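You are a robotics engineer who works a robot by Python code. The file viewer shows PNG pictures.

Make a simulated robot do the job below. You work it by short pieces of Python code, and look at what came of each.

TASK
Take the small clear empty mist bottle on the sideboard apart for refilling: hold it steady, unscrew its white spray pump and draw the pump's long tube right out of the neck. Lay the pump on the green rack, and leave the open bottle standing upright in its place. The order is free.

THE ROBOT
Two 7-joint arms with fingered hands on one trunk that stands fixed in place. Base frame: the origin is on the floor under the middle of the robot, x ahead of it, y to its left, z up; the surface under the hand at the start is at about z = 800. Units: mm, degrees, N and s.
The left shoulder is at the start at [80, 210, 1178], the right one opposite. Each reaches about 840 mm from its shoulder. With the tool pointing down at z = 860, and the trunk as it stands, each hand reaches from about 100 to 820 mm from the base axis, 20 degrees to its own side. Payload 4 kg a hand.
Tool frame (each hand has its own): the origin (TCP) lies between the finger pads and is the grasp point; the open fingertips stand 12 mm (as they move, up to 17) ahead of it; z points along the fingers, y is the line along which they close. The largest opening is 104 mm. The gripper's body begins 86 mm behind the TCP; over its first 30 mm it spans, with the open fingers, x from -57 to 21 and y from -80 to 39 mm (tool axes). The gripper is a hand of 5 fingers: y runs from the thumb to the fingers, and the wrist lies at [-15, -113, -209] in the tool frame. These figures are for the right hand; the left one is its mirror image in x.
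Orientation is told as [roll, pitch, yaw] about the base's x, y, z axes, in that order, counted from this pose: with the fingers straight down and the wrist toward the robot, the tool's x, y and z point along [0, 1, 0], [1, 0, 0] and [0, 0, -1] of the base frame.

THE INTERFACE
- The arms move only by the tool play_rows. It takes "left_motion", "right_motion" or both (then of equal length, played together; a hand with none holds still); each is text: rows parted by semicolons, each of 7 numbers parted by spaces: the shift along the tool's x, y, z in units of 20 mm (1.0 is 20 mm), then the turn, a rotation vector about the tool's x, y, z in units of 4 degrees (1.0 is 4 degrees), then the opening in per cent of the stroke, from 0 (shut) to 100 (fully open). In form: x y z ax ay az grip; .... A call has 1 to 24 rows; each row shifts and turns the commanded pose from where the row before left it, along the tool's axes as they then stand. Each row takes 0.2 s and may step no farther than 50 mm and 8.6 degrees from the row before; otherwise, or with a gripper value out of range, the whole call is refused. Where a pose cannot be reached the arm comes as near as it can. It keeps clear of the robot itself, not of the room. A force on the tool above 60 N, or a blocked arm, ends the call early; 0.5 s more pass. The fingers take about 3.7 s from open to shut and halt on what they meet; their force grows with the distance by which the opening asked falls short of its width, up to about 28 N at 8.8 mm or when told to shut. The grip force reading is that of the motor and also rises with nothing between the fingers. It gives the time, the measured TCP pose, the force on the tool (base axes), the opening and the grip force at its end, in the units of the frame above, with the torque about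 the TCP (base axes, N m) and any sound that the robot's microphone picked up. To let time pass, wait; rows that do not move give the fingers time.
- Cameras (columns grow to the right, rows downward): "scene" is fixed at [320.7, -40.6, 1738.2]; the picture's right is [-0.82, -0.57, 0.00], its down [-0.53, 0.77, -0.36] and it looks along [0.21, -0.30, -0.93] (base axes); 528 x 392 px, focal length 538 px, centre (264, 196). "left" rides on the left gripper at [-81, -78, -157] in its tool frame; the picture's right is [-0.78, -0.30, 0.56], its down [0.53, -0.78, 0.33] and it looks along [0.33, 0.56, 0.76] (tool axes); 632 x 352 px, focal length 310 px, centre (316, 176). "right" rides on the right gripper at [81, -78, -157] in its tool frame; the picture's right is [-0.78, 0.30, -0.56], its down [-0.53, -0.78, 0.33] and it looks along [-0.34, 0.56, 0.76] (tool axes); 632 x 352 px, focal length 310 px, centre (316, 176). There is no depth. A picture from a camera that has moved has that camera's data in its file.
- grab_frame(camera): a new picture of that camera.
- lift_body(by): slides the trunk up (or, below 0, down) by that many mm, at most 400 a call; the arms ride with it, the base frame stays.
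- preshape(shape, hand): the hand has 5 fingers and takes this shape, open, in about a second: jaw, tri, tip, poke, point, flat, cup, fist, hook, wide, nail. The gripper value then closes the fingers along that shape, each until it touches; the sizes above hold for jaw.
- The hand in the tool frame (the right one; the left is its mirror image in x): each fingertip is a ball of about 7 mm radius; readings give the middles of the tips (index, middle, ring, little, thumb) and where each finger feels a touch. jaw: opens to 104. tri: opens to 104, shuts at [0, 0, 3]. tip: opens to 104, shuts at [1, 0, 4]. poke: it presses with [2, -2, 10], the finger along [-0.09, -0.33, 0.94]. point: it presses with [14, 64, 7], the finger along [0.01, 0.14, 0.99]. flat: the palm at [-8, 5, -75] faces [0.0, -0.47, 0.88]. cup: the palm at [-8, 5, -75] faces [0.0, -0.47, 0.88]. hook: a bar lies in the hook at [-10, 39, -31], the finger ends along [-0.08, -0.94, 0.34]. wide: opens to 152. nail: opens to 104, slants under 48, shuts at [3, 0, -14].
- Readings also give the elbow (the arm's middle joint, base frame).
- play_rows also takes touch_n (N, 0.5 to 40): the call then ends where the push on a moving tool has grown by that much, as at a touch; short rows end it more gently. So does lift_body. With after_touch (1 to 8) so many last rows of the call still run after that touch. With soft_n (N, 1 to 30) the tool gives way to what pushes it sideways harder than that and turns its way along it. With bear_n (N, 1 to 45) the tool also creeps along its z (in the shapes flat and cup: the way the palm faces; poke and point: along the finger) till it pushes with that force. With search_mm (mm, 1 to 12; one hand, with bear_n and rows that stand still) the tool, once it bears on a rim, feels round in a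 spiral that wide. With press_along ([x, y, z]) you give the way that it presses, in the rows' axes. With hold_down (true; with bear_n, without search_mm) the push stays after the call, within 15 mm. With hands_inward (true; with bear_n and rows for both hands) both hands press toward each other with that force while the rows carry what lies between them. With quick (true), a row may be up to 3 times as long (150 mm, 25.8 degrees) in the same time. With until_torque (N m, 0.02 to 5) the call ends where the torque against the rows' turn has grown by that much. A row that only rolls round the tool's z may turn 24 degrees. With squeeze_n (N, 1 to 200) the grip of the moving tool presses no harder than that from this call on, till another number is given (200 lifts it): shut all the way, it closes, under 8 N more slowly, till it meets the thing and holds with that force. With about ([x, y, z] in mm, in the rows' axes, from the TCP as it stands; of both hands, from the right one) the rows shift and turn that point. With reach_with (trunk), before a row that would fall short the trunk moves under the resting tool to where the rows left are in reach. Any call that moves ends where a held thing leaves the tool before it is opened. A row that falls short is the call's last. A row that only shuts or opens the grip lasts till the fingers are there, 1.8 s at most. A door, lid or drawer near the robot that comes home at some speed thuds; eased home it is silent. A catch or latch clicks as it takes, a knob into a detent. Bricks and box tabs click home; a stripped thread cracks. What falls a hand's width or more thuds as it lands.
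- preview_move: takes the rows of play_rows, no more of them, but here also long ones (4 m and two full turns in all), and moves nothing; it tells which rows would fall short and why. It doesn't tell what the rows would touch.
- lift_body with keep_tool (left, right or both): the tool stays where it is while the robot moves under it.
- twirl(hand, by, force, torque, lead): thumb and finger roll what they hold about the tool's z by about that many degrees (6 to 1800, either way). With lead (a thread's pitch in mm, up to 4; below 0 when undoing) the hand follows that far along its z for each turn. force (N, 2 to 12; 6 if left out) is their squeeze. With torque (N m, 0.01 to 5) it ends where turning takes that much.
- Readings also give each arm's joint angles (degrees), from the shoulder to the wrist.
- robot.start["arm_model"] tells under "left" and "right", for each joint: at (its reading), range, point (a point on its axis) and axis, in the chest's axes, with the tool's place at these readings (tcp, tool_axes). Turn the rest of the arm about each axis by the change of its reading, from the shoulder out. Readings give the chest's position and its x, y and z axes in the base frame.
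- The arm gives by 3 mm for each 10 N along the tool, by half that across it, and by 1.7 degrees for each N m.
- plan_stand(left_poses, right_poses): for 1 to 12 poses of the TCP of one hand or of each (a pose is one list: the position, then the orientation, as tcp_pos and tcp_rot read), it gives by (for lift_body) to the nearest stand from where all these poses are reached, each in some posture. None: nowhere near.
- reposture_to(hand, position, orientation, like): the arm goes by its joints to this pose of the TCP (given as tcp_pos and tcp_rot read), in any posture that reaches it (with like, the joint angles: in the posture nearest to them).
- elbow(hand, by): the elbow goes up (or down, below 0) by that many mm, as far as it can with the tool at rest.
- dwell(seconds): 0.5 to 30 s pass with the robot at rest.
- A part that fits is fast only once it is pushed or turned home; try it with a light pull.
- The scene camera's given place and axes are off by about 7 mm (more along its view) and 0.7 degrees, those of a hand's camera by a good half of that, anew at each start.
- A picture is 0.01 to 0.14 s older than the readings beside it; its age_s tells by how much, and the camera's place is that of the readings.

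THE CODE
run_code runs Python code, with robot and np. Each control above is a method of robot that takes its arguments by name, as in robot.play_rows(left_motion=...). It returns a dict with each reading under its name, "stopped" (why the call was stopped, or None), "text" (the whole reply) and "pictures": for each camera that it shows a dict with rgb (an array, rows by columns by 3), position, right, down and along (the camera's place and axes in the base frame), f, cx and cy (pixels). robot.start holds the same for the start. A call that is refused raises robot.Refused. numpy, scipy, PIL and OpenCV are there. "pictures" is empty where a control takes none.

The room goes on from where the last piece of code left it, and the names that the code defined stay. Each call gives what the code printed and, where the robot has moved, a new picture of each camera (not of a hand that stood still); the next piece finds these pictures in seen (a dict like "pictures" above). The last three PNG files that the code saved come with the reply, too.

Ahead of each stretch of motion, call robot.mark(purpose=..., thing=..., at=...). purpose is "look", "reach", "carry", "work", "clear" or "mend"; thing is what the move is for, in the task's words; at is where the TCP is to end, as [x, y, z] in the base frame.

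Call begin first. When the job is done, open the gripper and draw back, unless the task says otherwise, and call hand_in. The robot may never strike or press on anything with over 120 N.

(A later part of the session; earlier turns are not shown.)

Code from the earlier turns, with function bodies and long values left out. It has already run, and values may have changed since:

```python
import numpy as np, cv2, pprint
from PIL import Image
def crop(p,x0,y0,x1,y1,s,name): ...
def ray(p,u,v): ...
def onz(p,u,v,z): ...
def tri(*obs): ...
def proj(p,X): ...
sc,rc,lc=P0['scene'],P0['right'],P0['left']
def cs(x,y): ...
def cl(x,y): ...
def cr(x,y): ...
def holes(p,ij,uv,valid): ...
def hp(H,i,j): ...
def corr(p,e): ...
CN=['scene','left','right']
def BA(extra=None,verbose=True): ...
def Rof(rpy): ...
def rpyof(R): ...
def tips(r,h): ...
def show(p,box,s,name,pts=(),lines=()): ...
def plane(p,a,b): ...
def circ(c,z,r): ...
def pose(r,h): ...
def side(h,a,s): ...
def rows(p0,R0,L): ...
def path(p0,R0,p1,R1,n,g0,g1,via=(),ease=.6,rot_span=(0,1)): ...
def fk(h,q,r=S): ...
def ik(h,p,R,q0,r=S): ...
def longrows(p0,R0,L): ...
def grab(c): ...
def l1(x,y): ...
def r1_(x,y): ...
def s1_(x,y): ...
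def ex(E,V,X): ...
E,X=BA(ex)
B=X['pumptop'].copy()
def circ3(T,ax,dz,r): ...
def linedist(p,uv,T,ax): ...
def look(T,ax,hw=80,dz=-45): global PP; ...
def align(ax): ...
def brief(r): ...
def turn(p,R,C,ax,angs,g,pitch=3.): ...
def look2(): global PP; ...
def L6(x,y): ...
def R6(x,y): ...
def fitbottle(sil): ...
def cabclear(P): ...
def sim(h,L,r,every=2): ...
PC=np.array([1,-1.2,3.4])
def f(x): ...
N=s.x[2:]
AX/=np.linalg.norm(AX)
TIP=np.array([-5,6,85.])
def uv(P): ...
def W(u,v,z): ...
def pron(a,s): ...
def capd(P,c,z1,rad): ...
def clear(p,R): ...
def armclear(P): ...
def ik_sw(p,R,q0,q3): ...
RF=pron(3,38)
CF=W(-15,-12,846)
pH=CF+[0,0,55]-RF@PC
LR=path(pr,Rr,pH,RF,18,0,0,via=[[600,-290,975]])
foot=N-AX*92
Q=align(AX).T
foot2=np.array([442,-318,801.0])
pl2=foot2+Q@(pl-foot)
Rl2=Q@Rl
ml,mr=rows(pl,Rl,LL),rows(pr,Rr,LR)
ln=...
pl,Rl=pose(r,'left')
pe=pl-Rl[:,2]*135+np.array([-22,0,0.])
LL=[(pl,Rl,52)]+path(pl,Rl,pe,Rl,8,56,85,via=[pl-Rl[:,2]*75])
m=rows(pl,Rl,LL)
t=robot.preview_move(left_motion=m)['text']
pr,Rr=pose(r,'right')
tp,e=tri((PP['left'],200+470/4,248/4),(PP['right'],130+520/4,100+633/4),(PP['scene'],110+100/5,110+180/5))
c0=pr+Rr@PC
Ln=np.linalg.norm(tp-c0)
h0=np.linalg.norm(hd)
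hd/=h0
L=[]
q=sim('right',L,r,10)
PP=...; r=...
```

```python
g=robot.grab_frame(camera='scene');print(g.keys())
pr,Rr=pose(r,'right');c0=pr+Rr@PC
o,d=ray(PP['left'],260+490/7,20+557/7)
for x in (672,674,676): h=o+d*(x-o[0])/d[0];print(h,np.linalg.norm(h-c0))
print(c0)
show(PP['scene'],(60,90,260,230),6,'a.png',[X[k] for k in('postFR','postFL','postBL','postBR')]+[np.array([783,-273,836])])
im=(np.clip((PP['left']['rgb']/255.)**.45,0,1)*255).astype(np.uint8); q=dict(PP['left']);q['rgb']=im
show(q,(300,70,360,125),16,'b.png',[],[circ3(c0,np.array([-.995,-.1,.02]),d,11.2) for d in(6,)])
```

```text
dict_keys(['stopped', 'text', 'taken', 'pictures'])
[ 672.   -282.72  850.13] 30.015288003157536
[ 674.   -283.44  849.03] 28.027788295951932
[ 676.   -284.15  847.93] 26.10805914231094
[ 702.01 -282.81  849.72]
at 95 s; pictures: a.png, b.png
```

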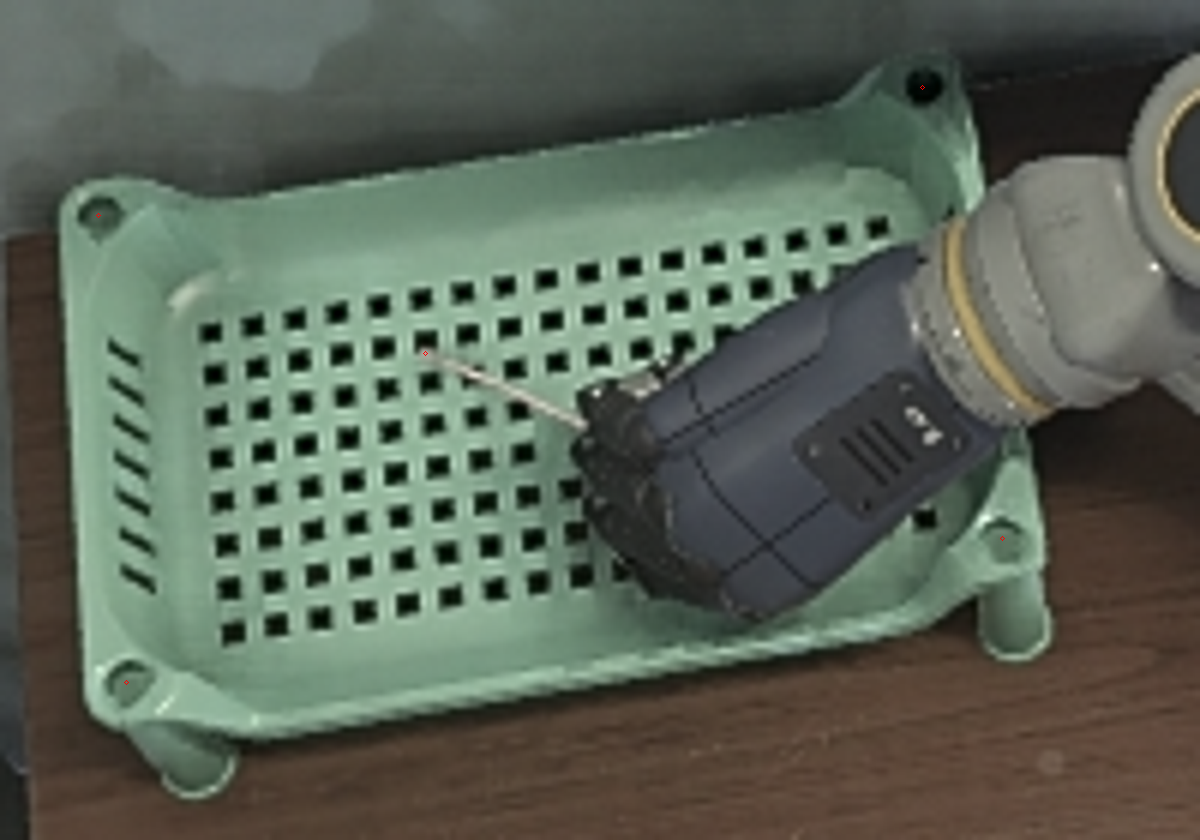

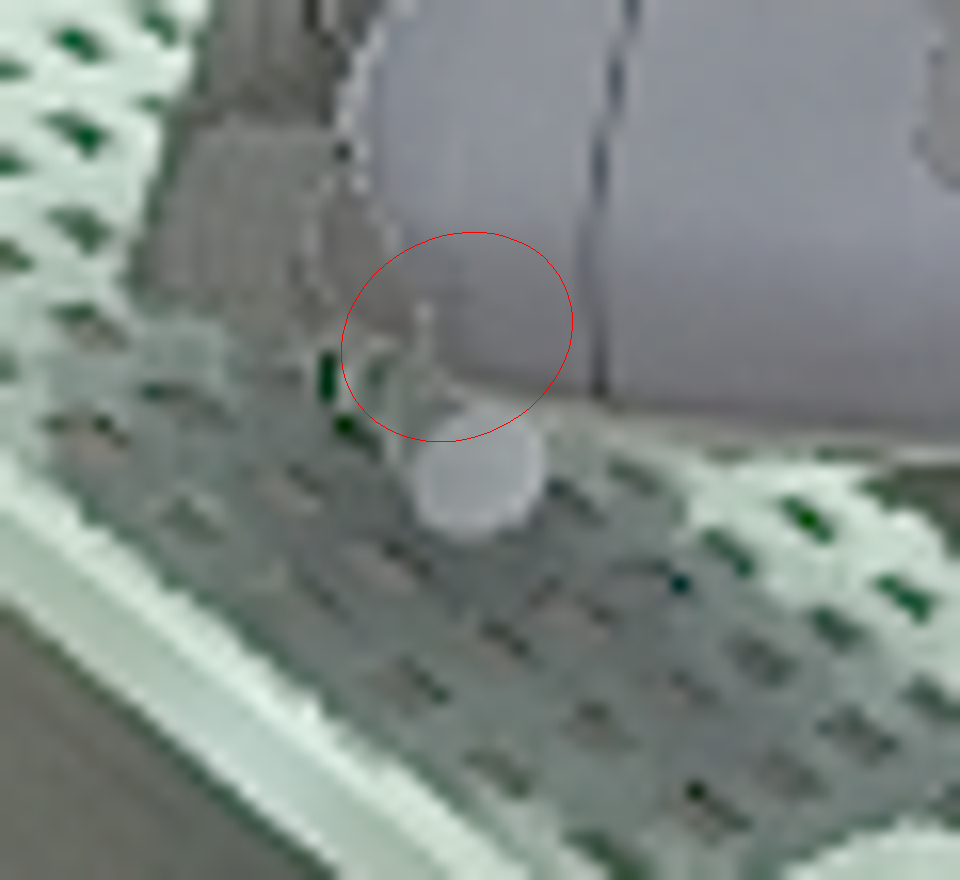

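```python
pe=pr+[-75,-5,135]
L=[(pr,Rr,30),(pr,Rr,34)]+path(pr,Rr,pe,Rr,9,36,75,via=[pr+[-8,0,85]])
m=rows(pr,Rr,L);t=robot.preview_move(right_motion=m)['text'];print(t[:40]);print([min(round(x) for x in clear(p,R).values()) for p,R,g in L]);sim('right',L,r,11)
if t.startswith('every'):
    robot.mark(purpose='clear',thing='white spray pump',at=[round(v,1) for v in pe])
    r=robot.play_rows(right_motion=m);print(r['text'])
    PP={c:corr(grab(c),E[c]) for c in CN}
    crop(PP['left'],200,0,560,300,3,'a.png')
    show(PP['scene'],(40,70,528,320),3,'b.png',[X[k] for k in('postFR','postFL','postBL','postBR','redcap','funtip','base')])
```

```text
every row is in reach
right fingertips a
[16, 16, 25, 39, 55, 67, 75, 82, 76, 73, 71]
10 [ 625. -287.  988.] [  65.   79.  -85.   77.  122.  -46. -118.] 0.0 elbow [ 185. -484. 1116.] wrist [ 476. -407. 1129.] cab 104
time: 98.2
left_tcp_pos: [388.4, -208.6, 920.2]
left_tcp_rot: [-58.8, -3.1, 14.2]
left_contact_force: [0.4, -0.5, 0.9]
left_ft_torque: [0.0, -0.02, -0.04]
left_gripper_width: 89.1
left_gripper_force: 0.0
left_shape: jaw
left_fingertips: [[-6.1, 50.4, 4.8], [10.7, 50.4, 4.0], [27.6, 51.8, -0.3], [43.0, 51.3, -16.4], [0.3, -51.4, 2.4]]
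left_joint angles: [-91.0, 11.9, 34.0, 102.2, -33.8, -48.9, 94.2]
left_elbow: [68.7, 165.3, 878.8]
right_tcp_pos: [623.8, -288.1, 984.5]
right_tcp_rot: [-51.8, 0.5, 92.9]
right_contact_force: [-0.8, -0.5, 0.2]
right_ft_torque: [-0.02, 0.0, 0.0]
right_gripper_width: 80.1
right_gripper_force: 0.0
right_shape: tip
right_fingertips: [[0.0, 46.1, 4.2], [-8.7, -4.2, -46.6], [-25.4, -7.4, -55.2], [-36.4, -8.3, -61.9], [0.8, -47.6, 2.6]]
right_joint angles: [65.8, 79.1, -86.3, 78.0, 122.5, -45.5, -118.2]
right_elbow: [179.7, -487.9, 1115.8]
right joints allow a turn about the tool's z of: [220.0, -80.0]
trunk travel left (down, up): [-550.0, 290.0]
chest position: [3.0, -1.2, 1174.3]
chest axes: [[1.0, 0.0, -0.0018], [0.0, 1.0, 0.0015], [0.0018, -0.0015, 1.0]]
at 98 s; pictures: scene, right, a.png, b.png
```

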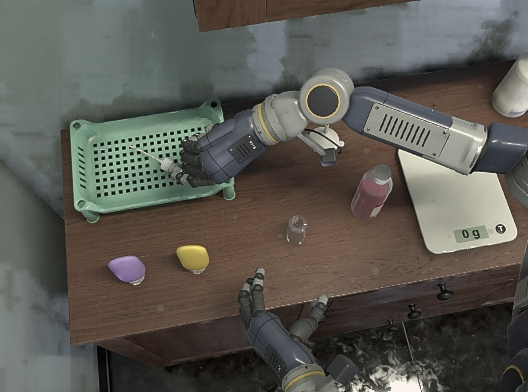

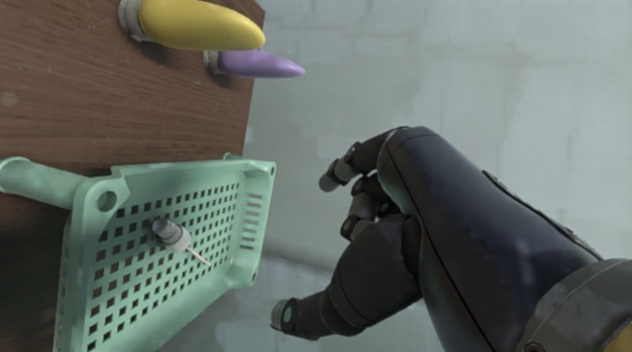

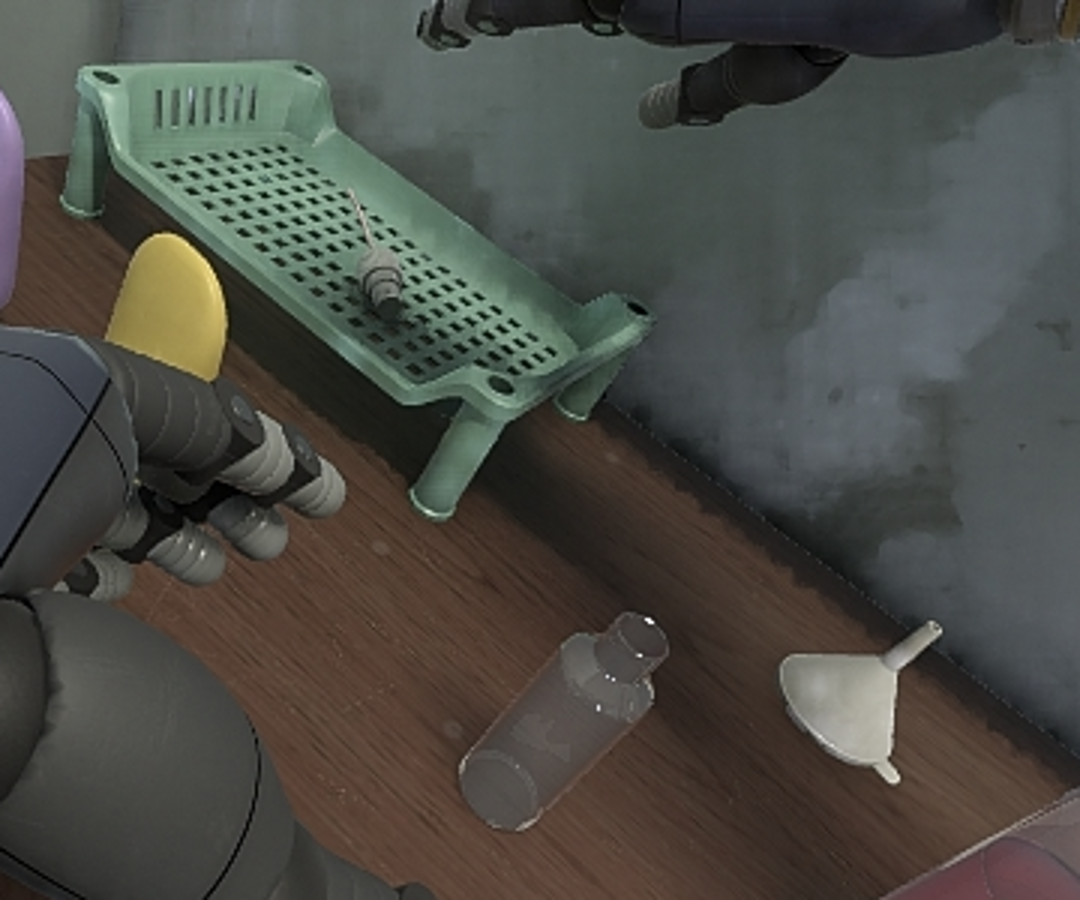

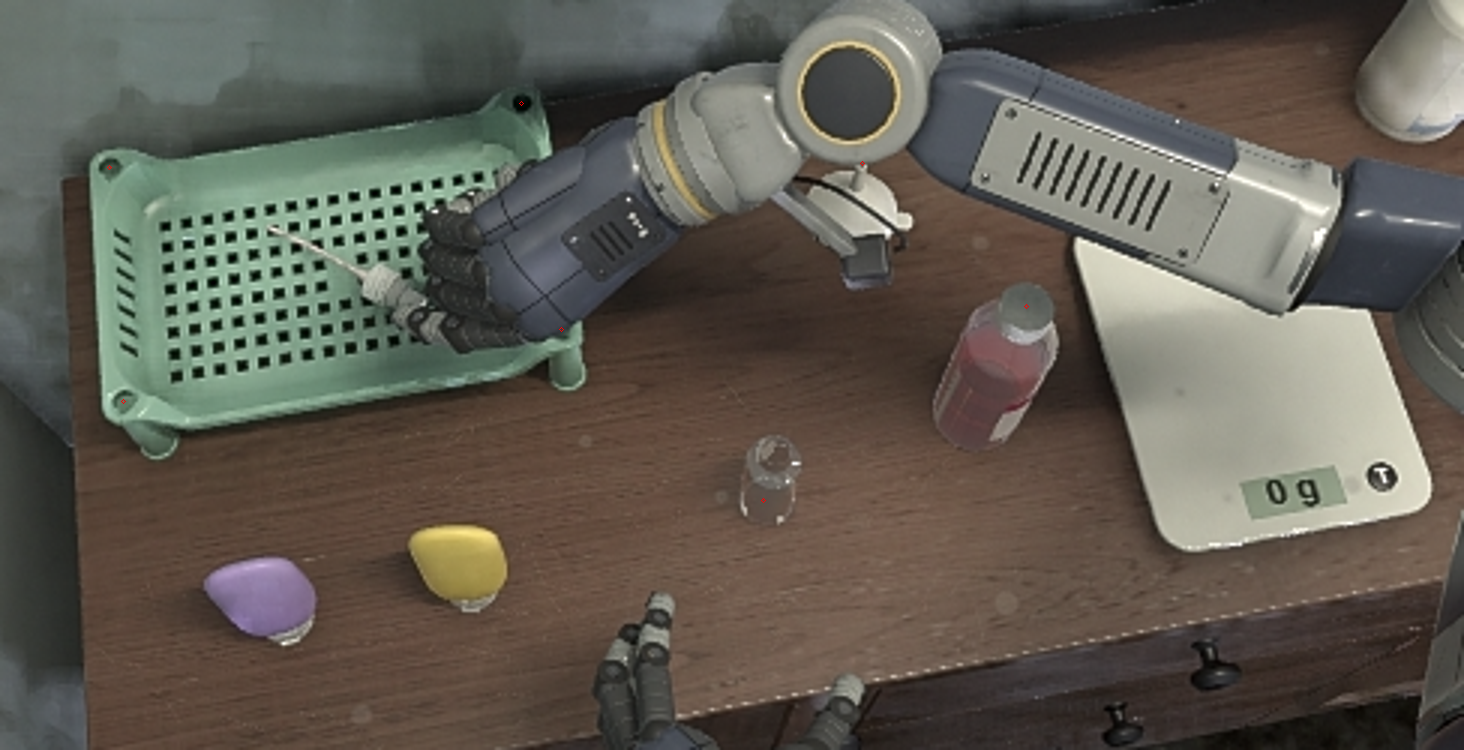

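```python
old=PP
r=robot.dwell(seconds=1)
PP={c:corr(grab(c),E[c]) for c in CN}
a=np.hstack([old['right']['rgb'][190:290,130:240],PP['right']['rgb'][190:290,130:240]])
Image.fromarray(a).resize((1320,600),Image.BICUBIC).save('a.png')
Image.fromarray(np.vstack([sc['rgb'][80:300],PP['scene']['rgb'][80:300]])).resize((1056,880),Image.BICUBIC).save('b.png')
print(r['time'],onz(PP['scene'],40+767/3,70+497/3,801),B)
```

```text
99.2 [ 442.06 -319.53  801.  ] [ 443.04 -316.44  916.26]
at 99 s; pictures: scene, a.png, b.png
```

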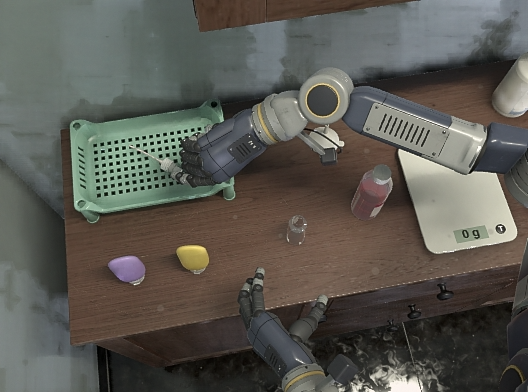

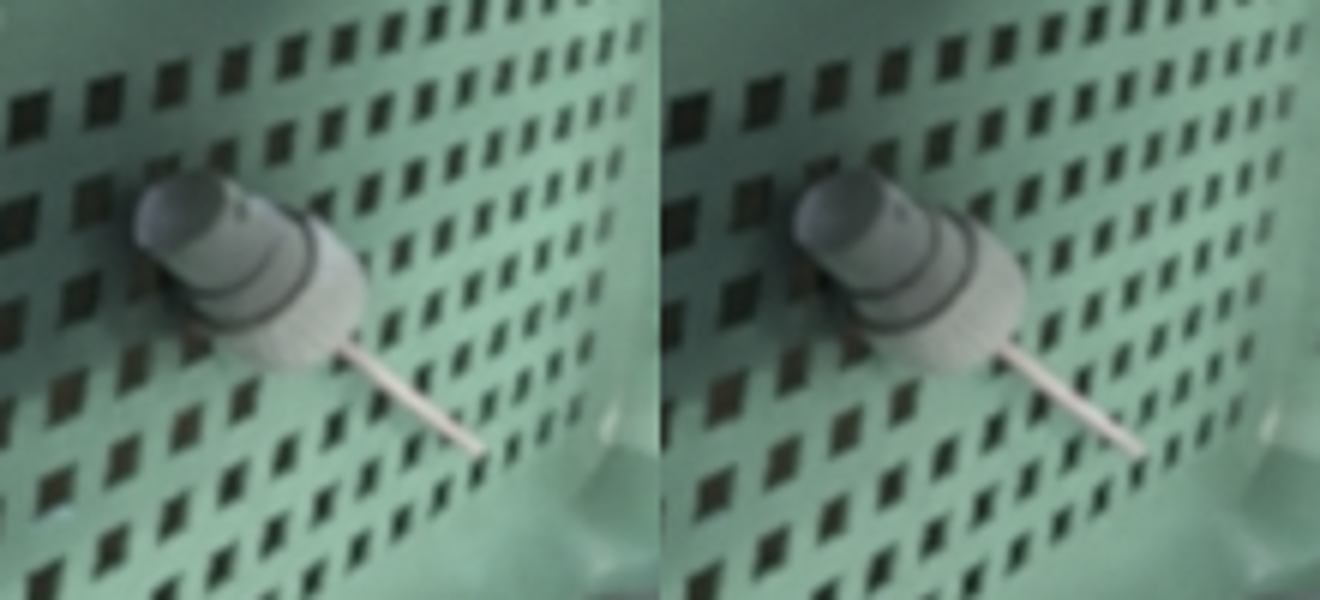

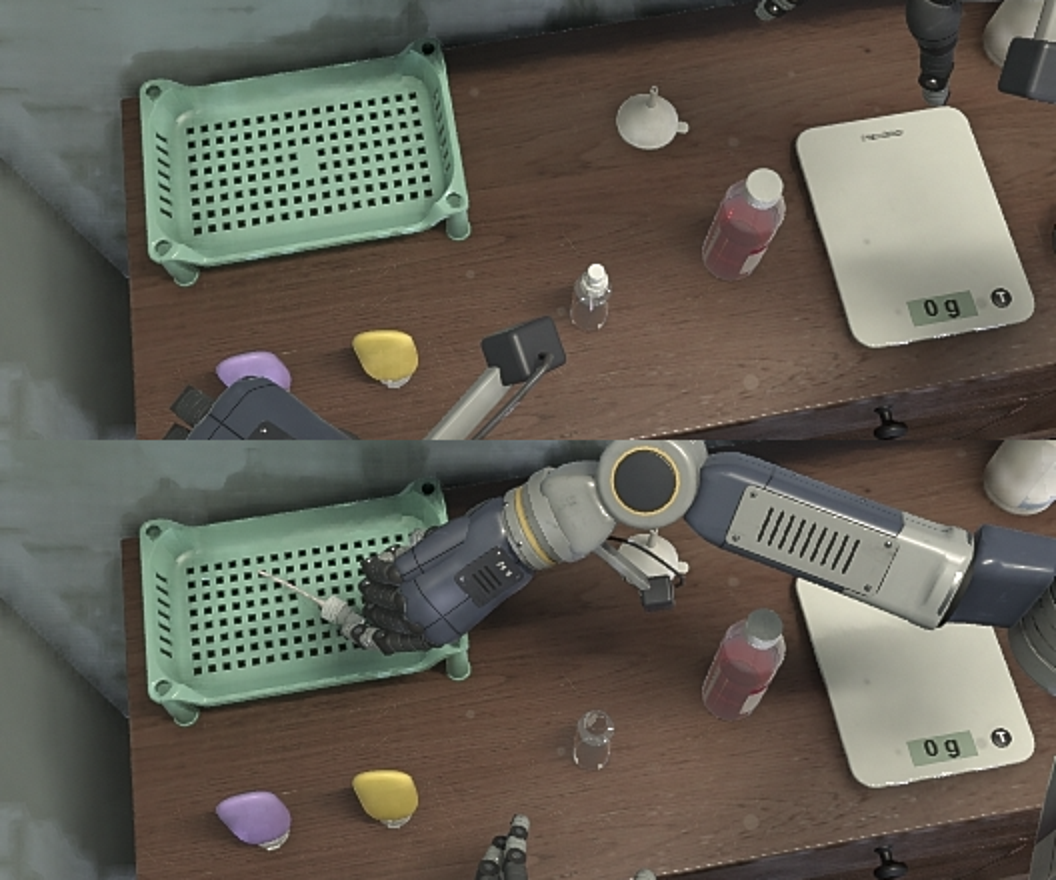

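Request:
hand_in()

```text
Handed in.
```

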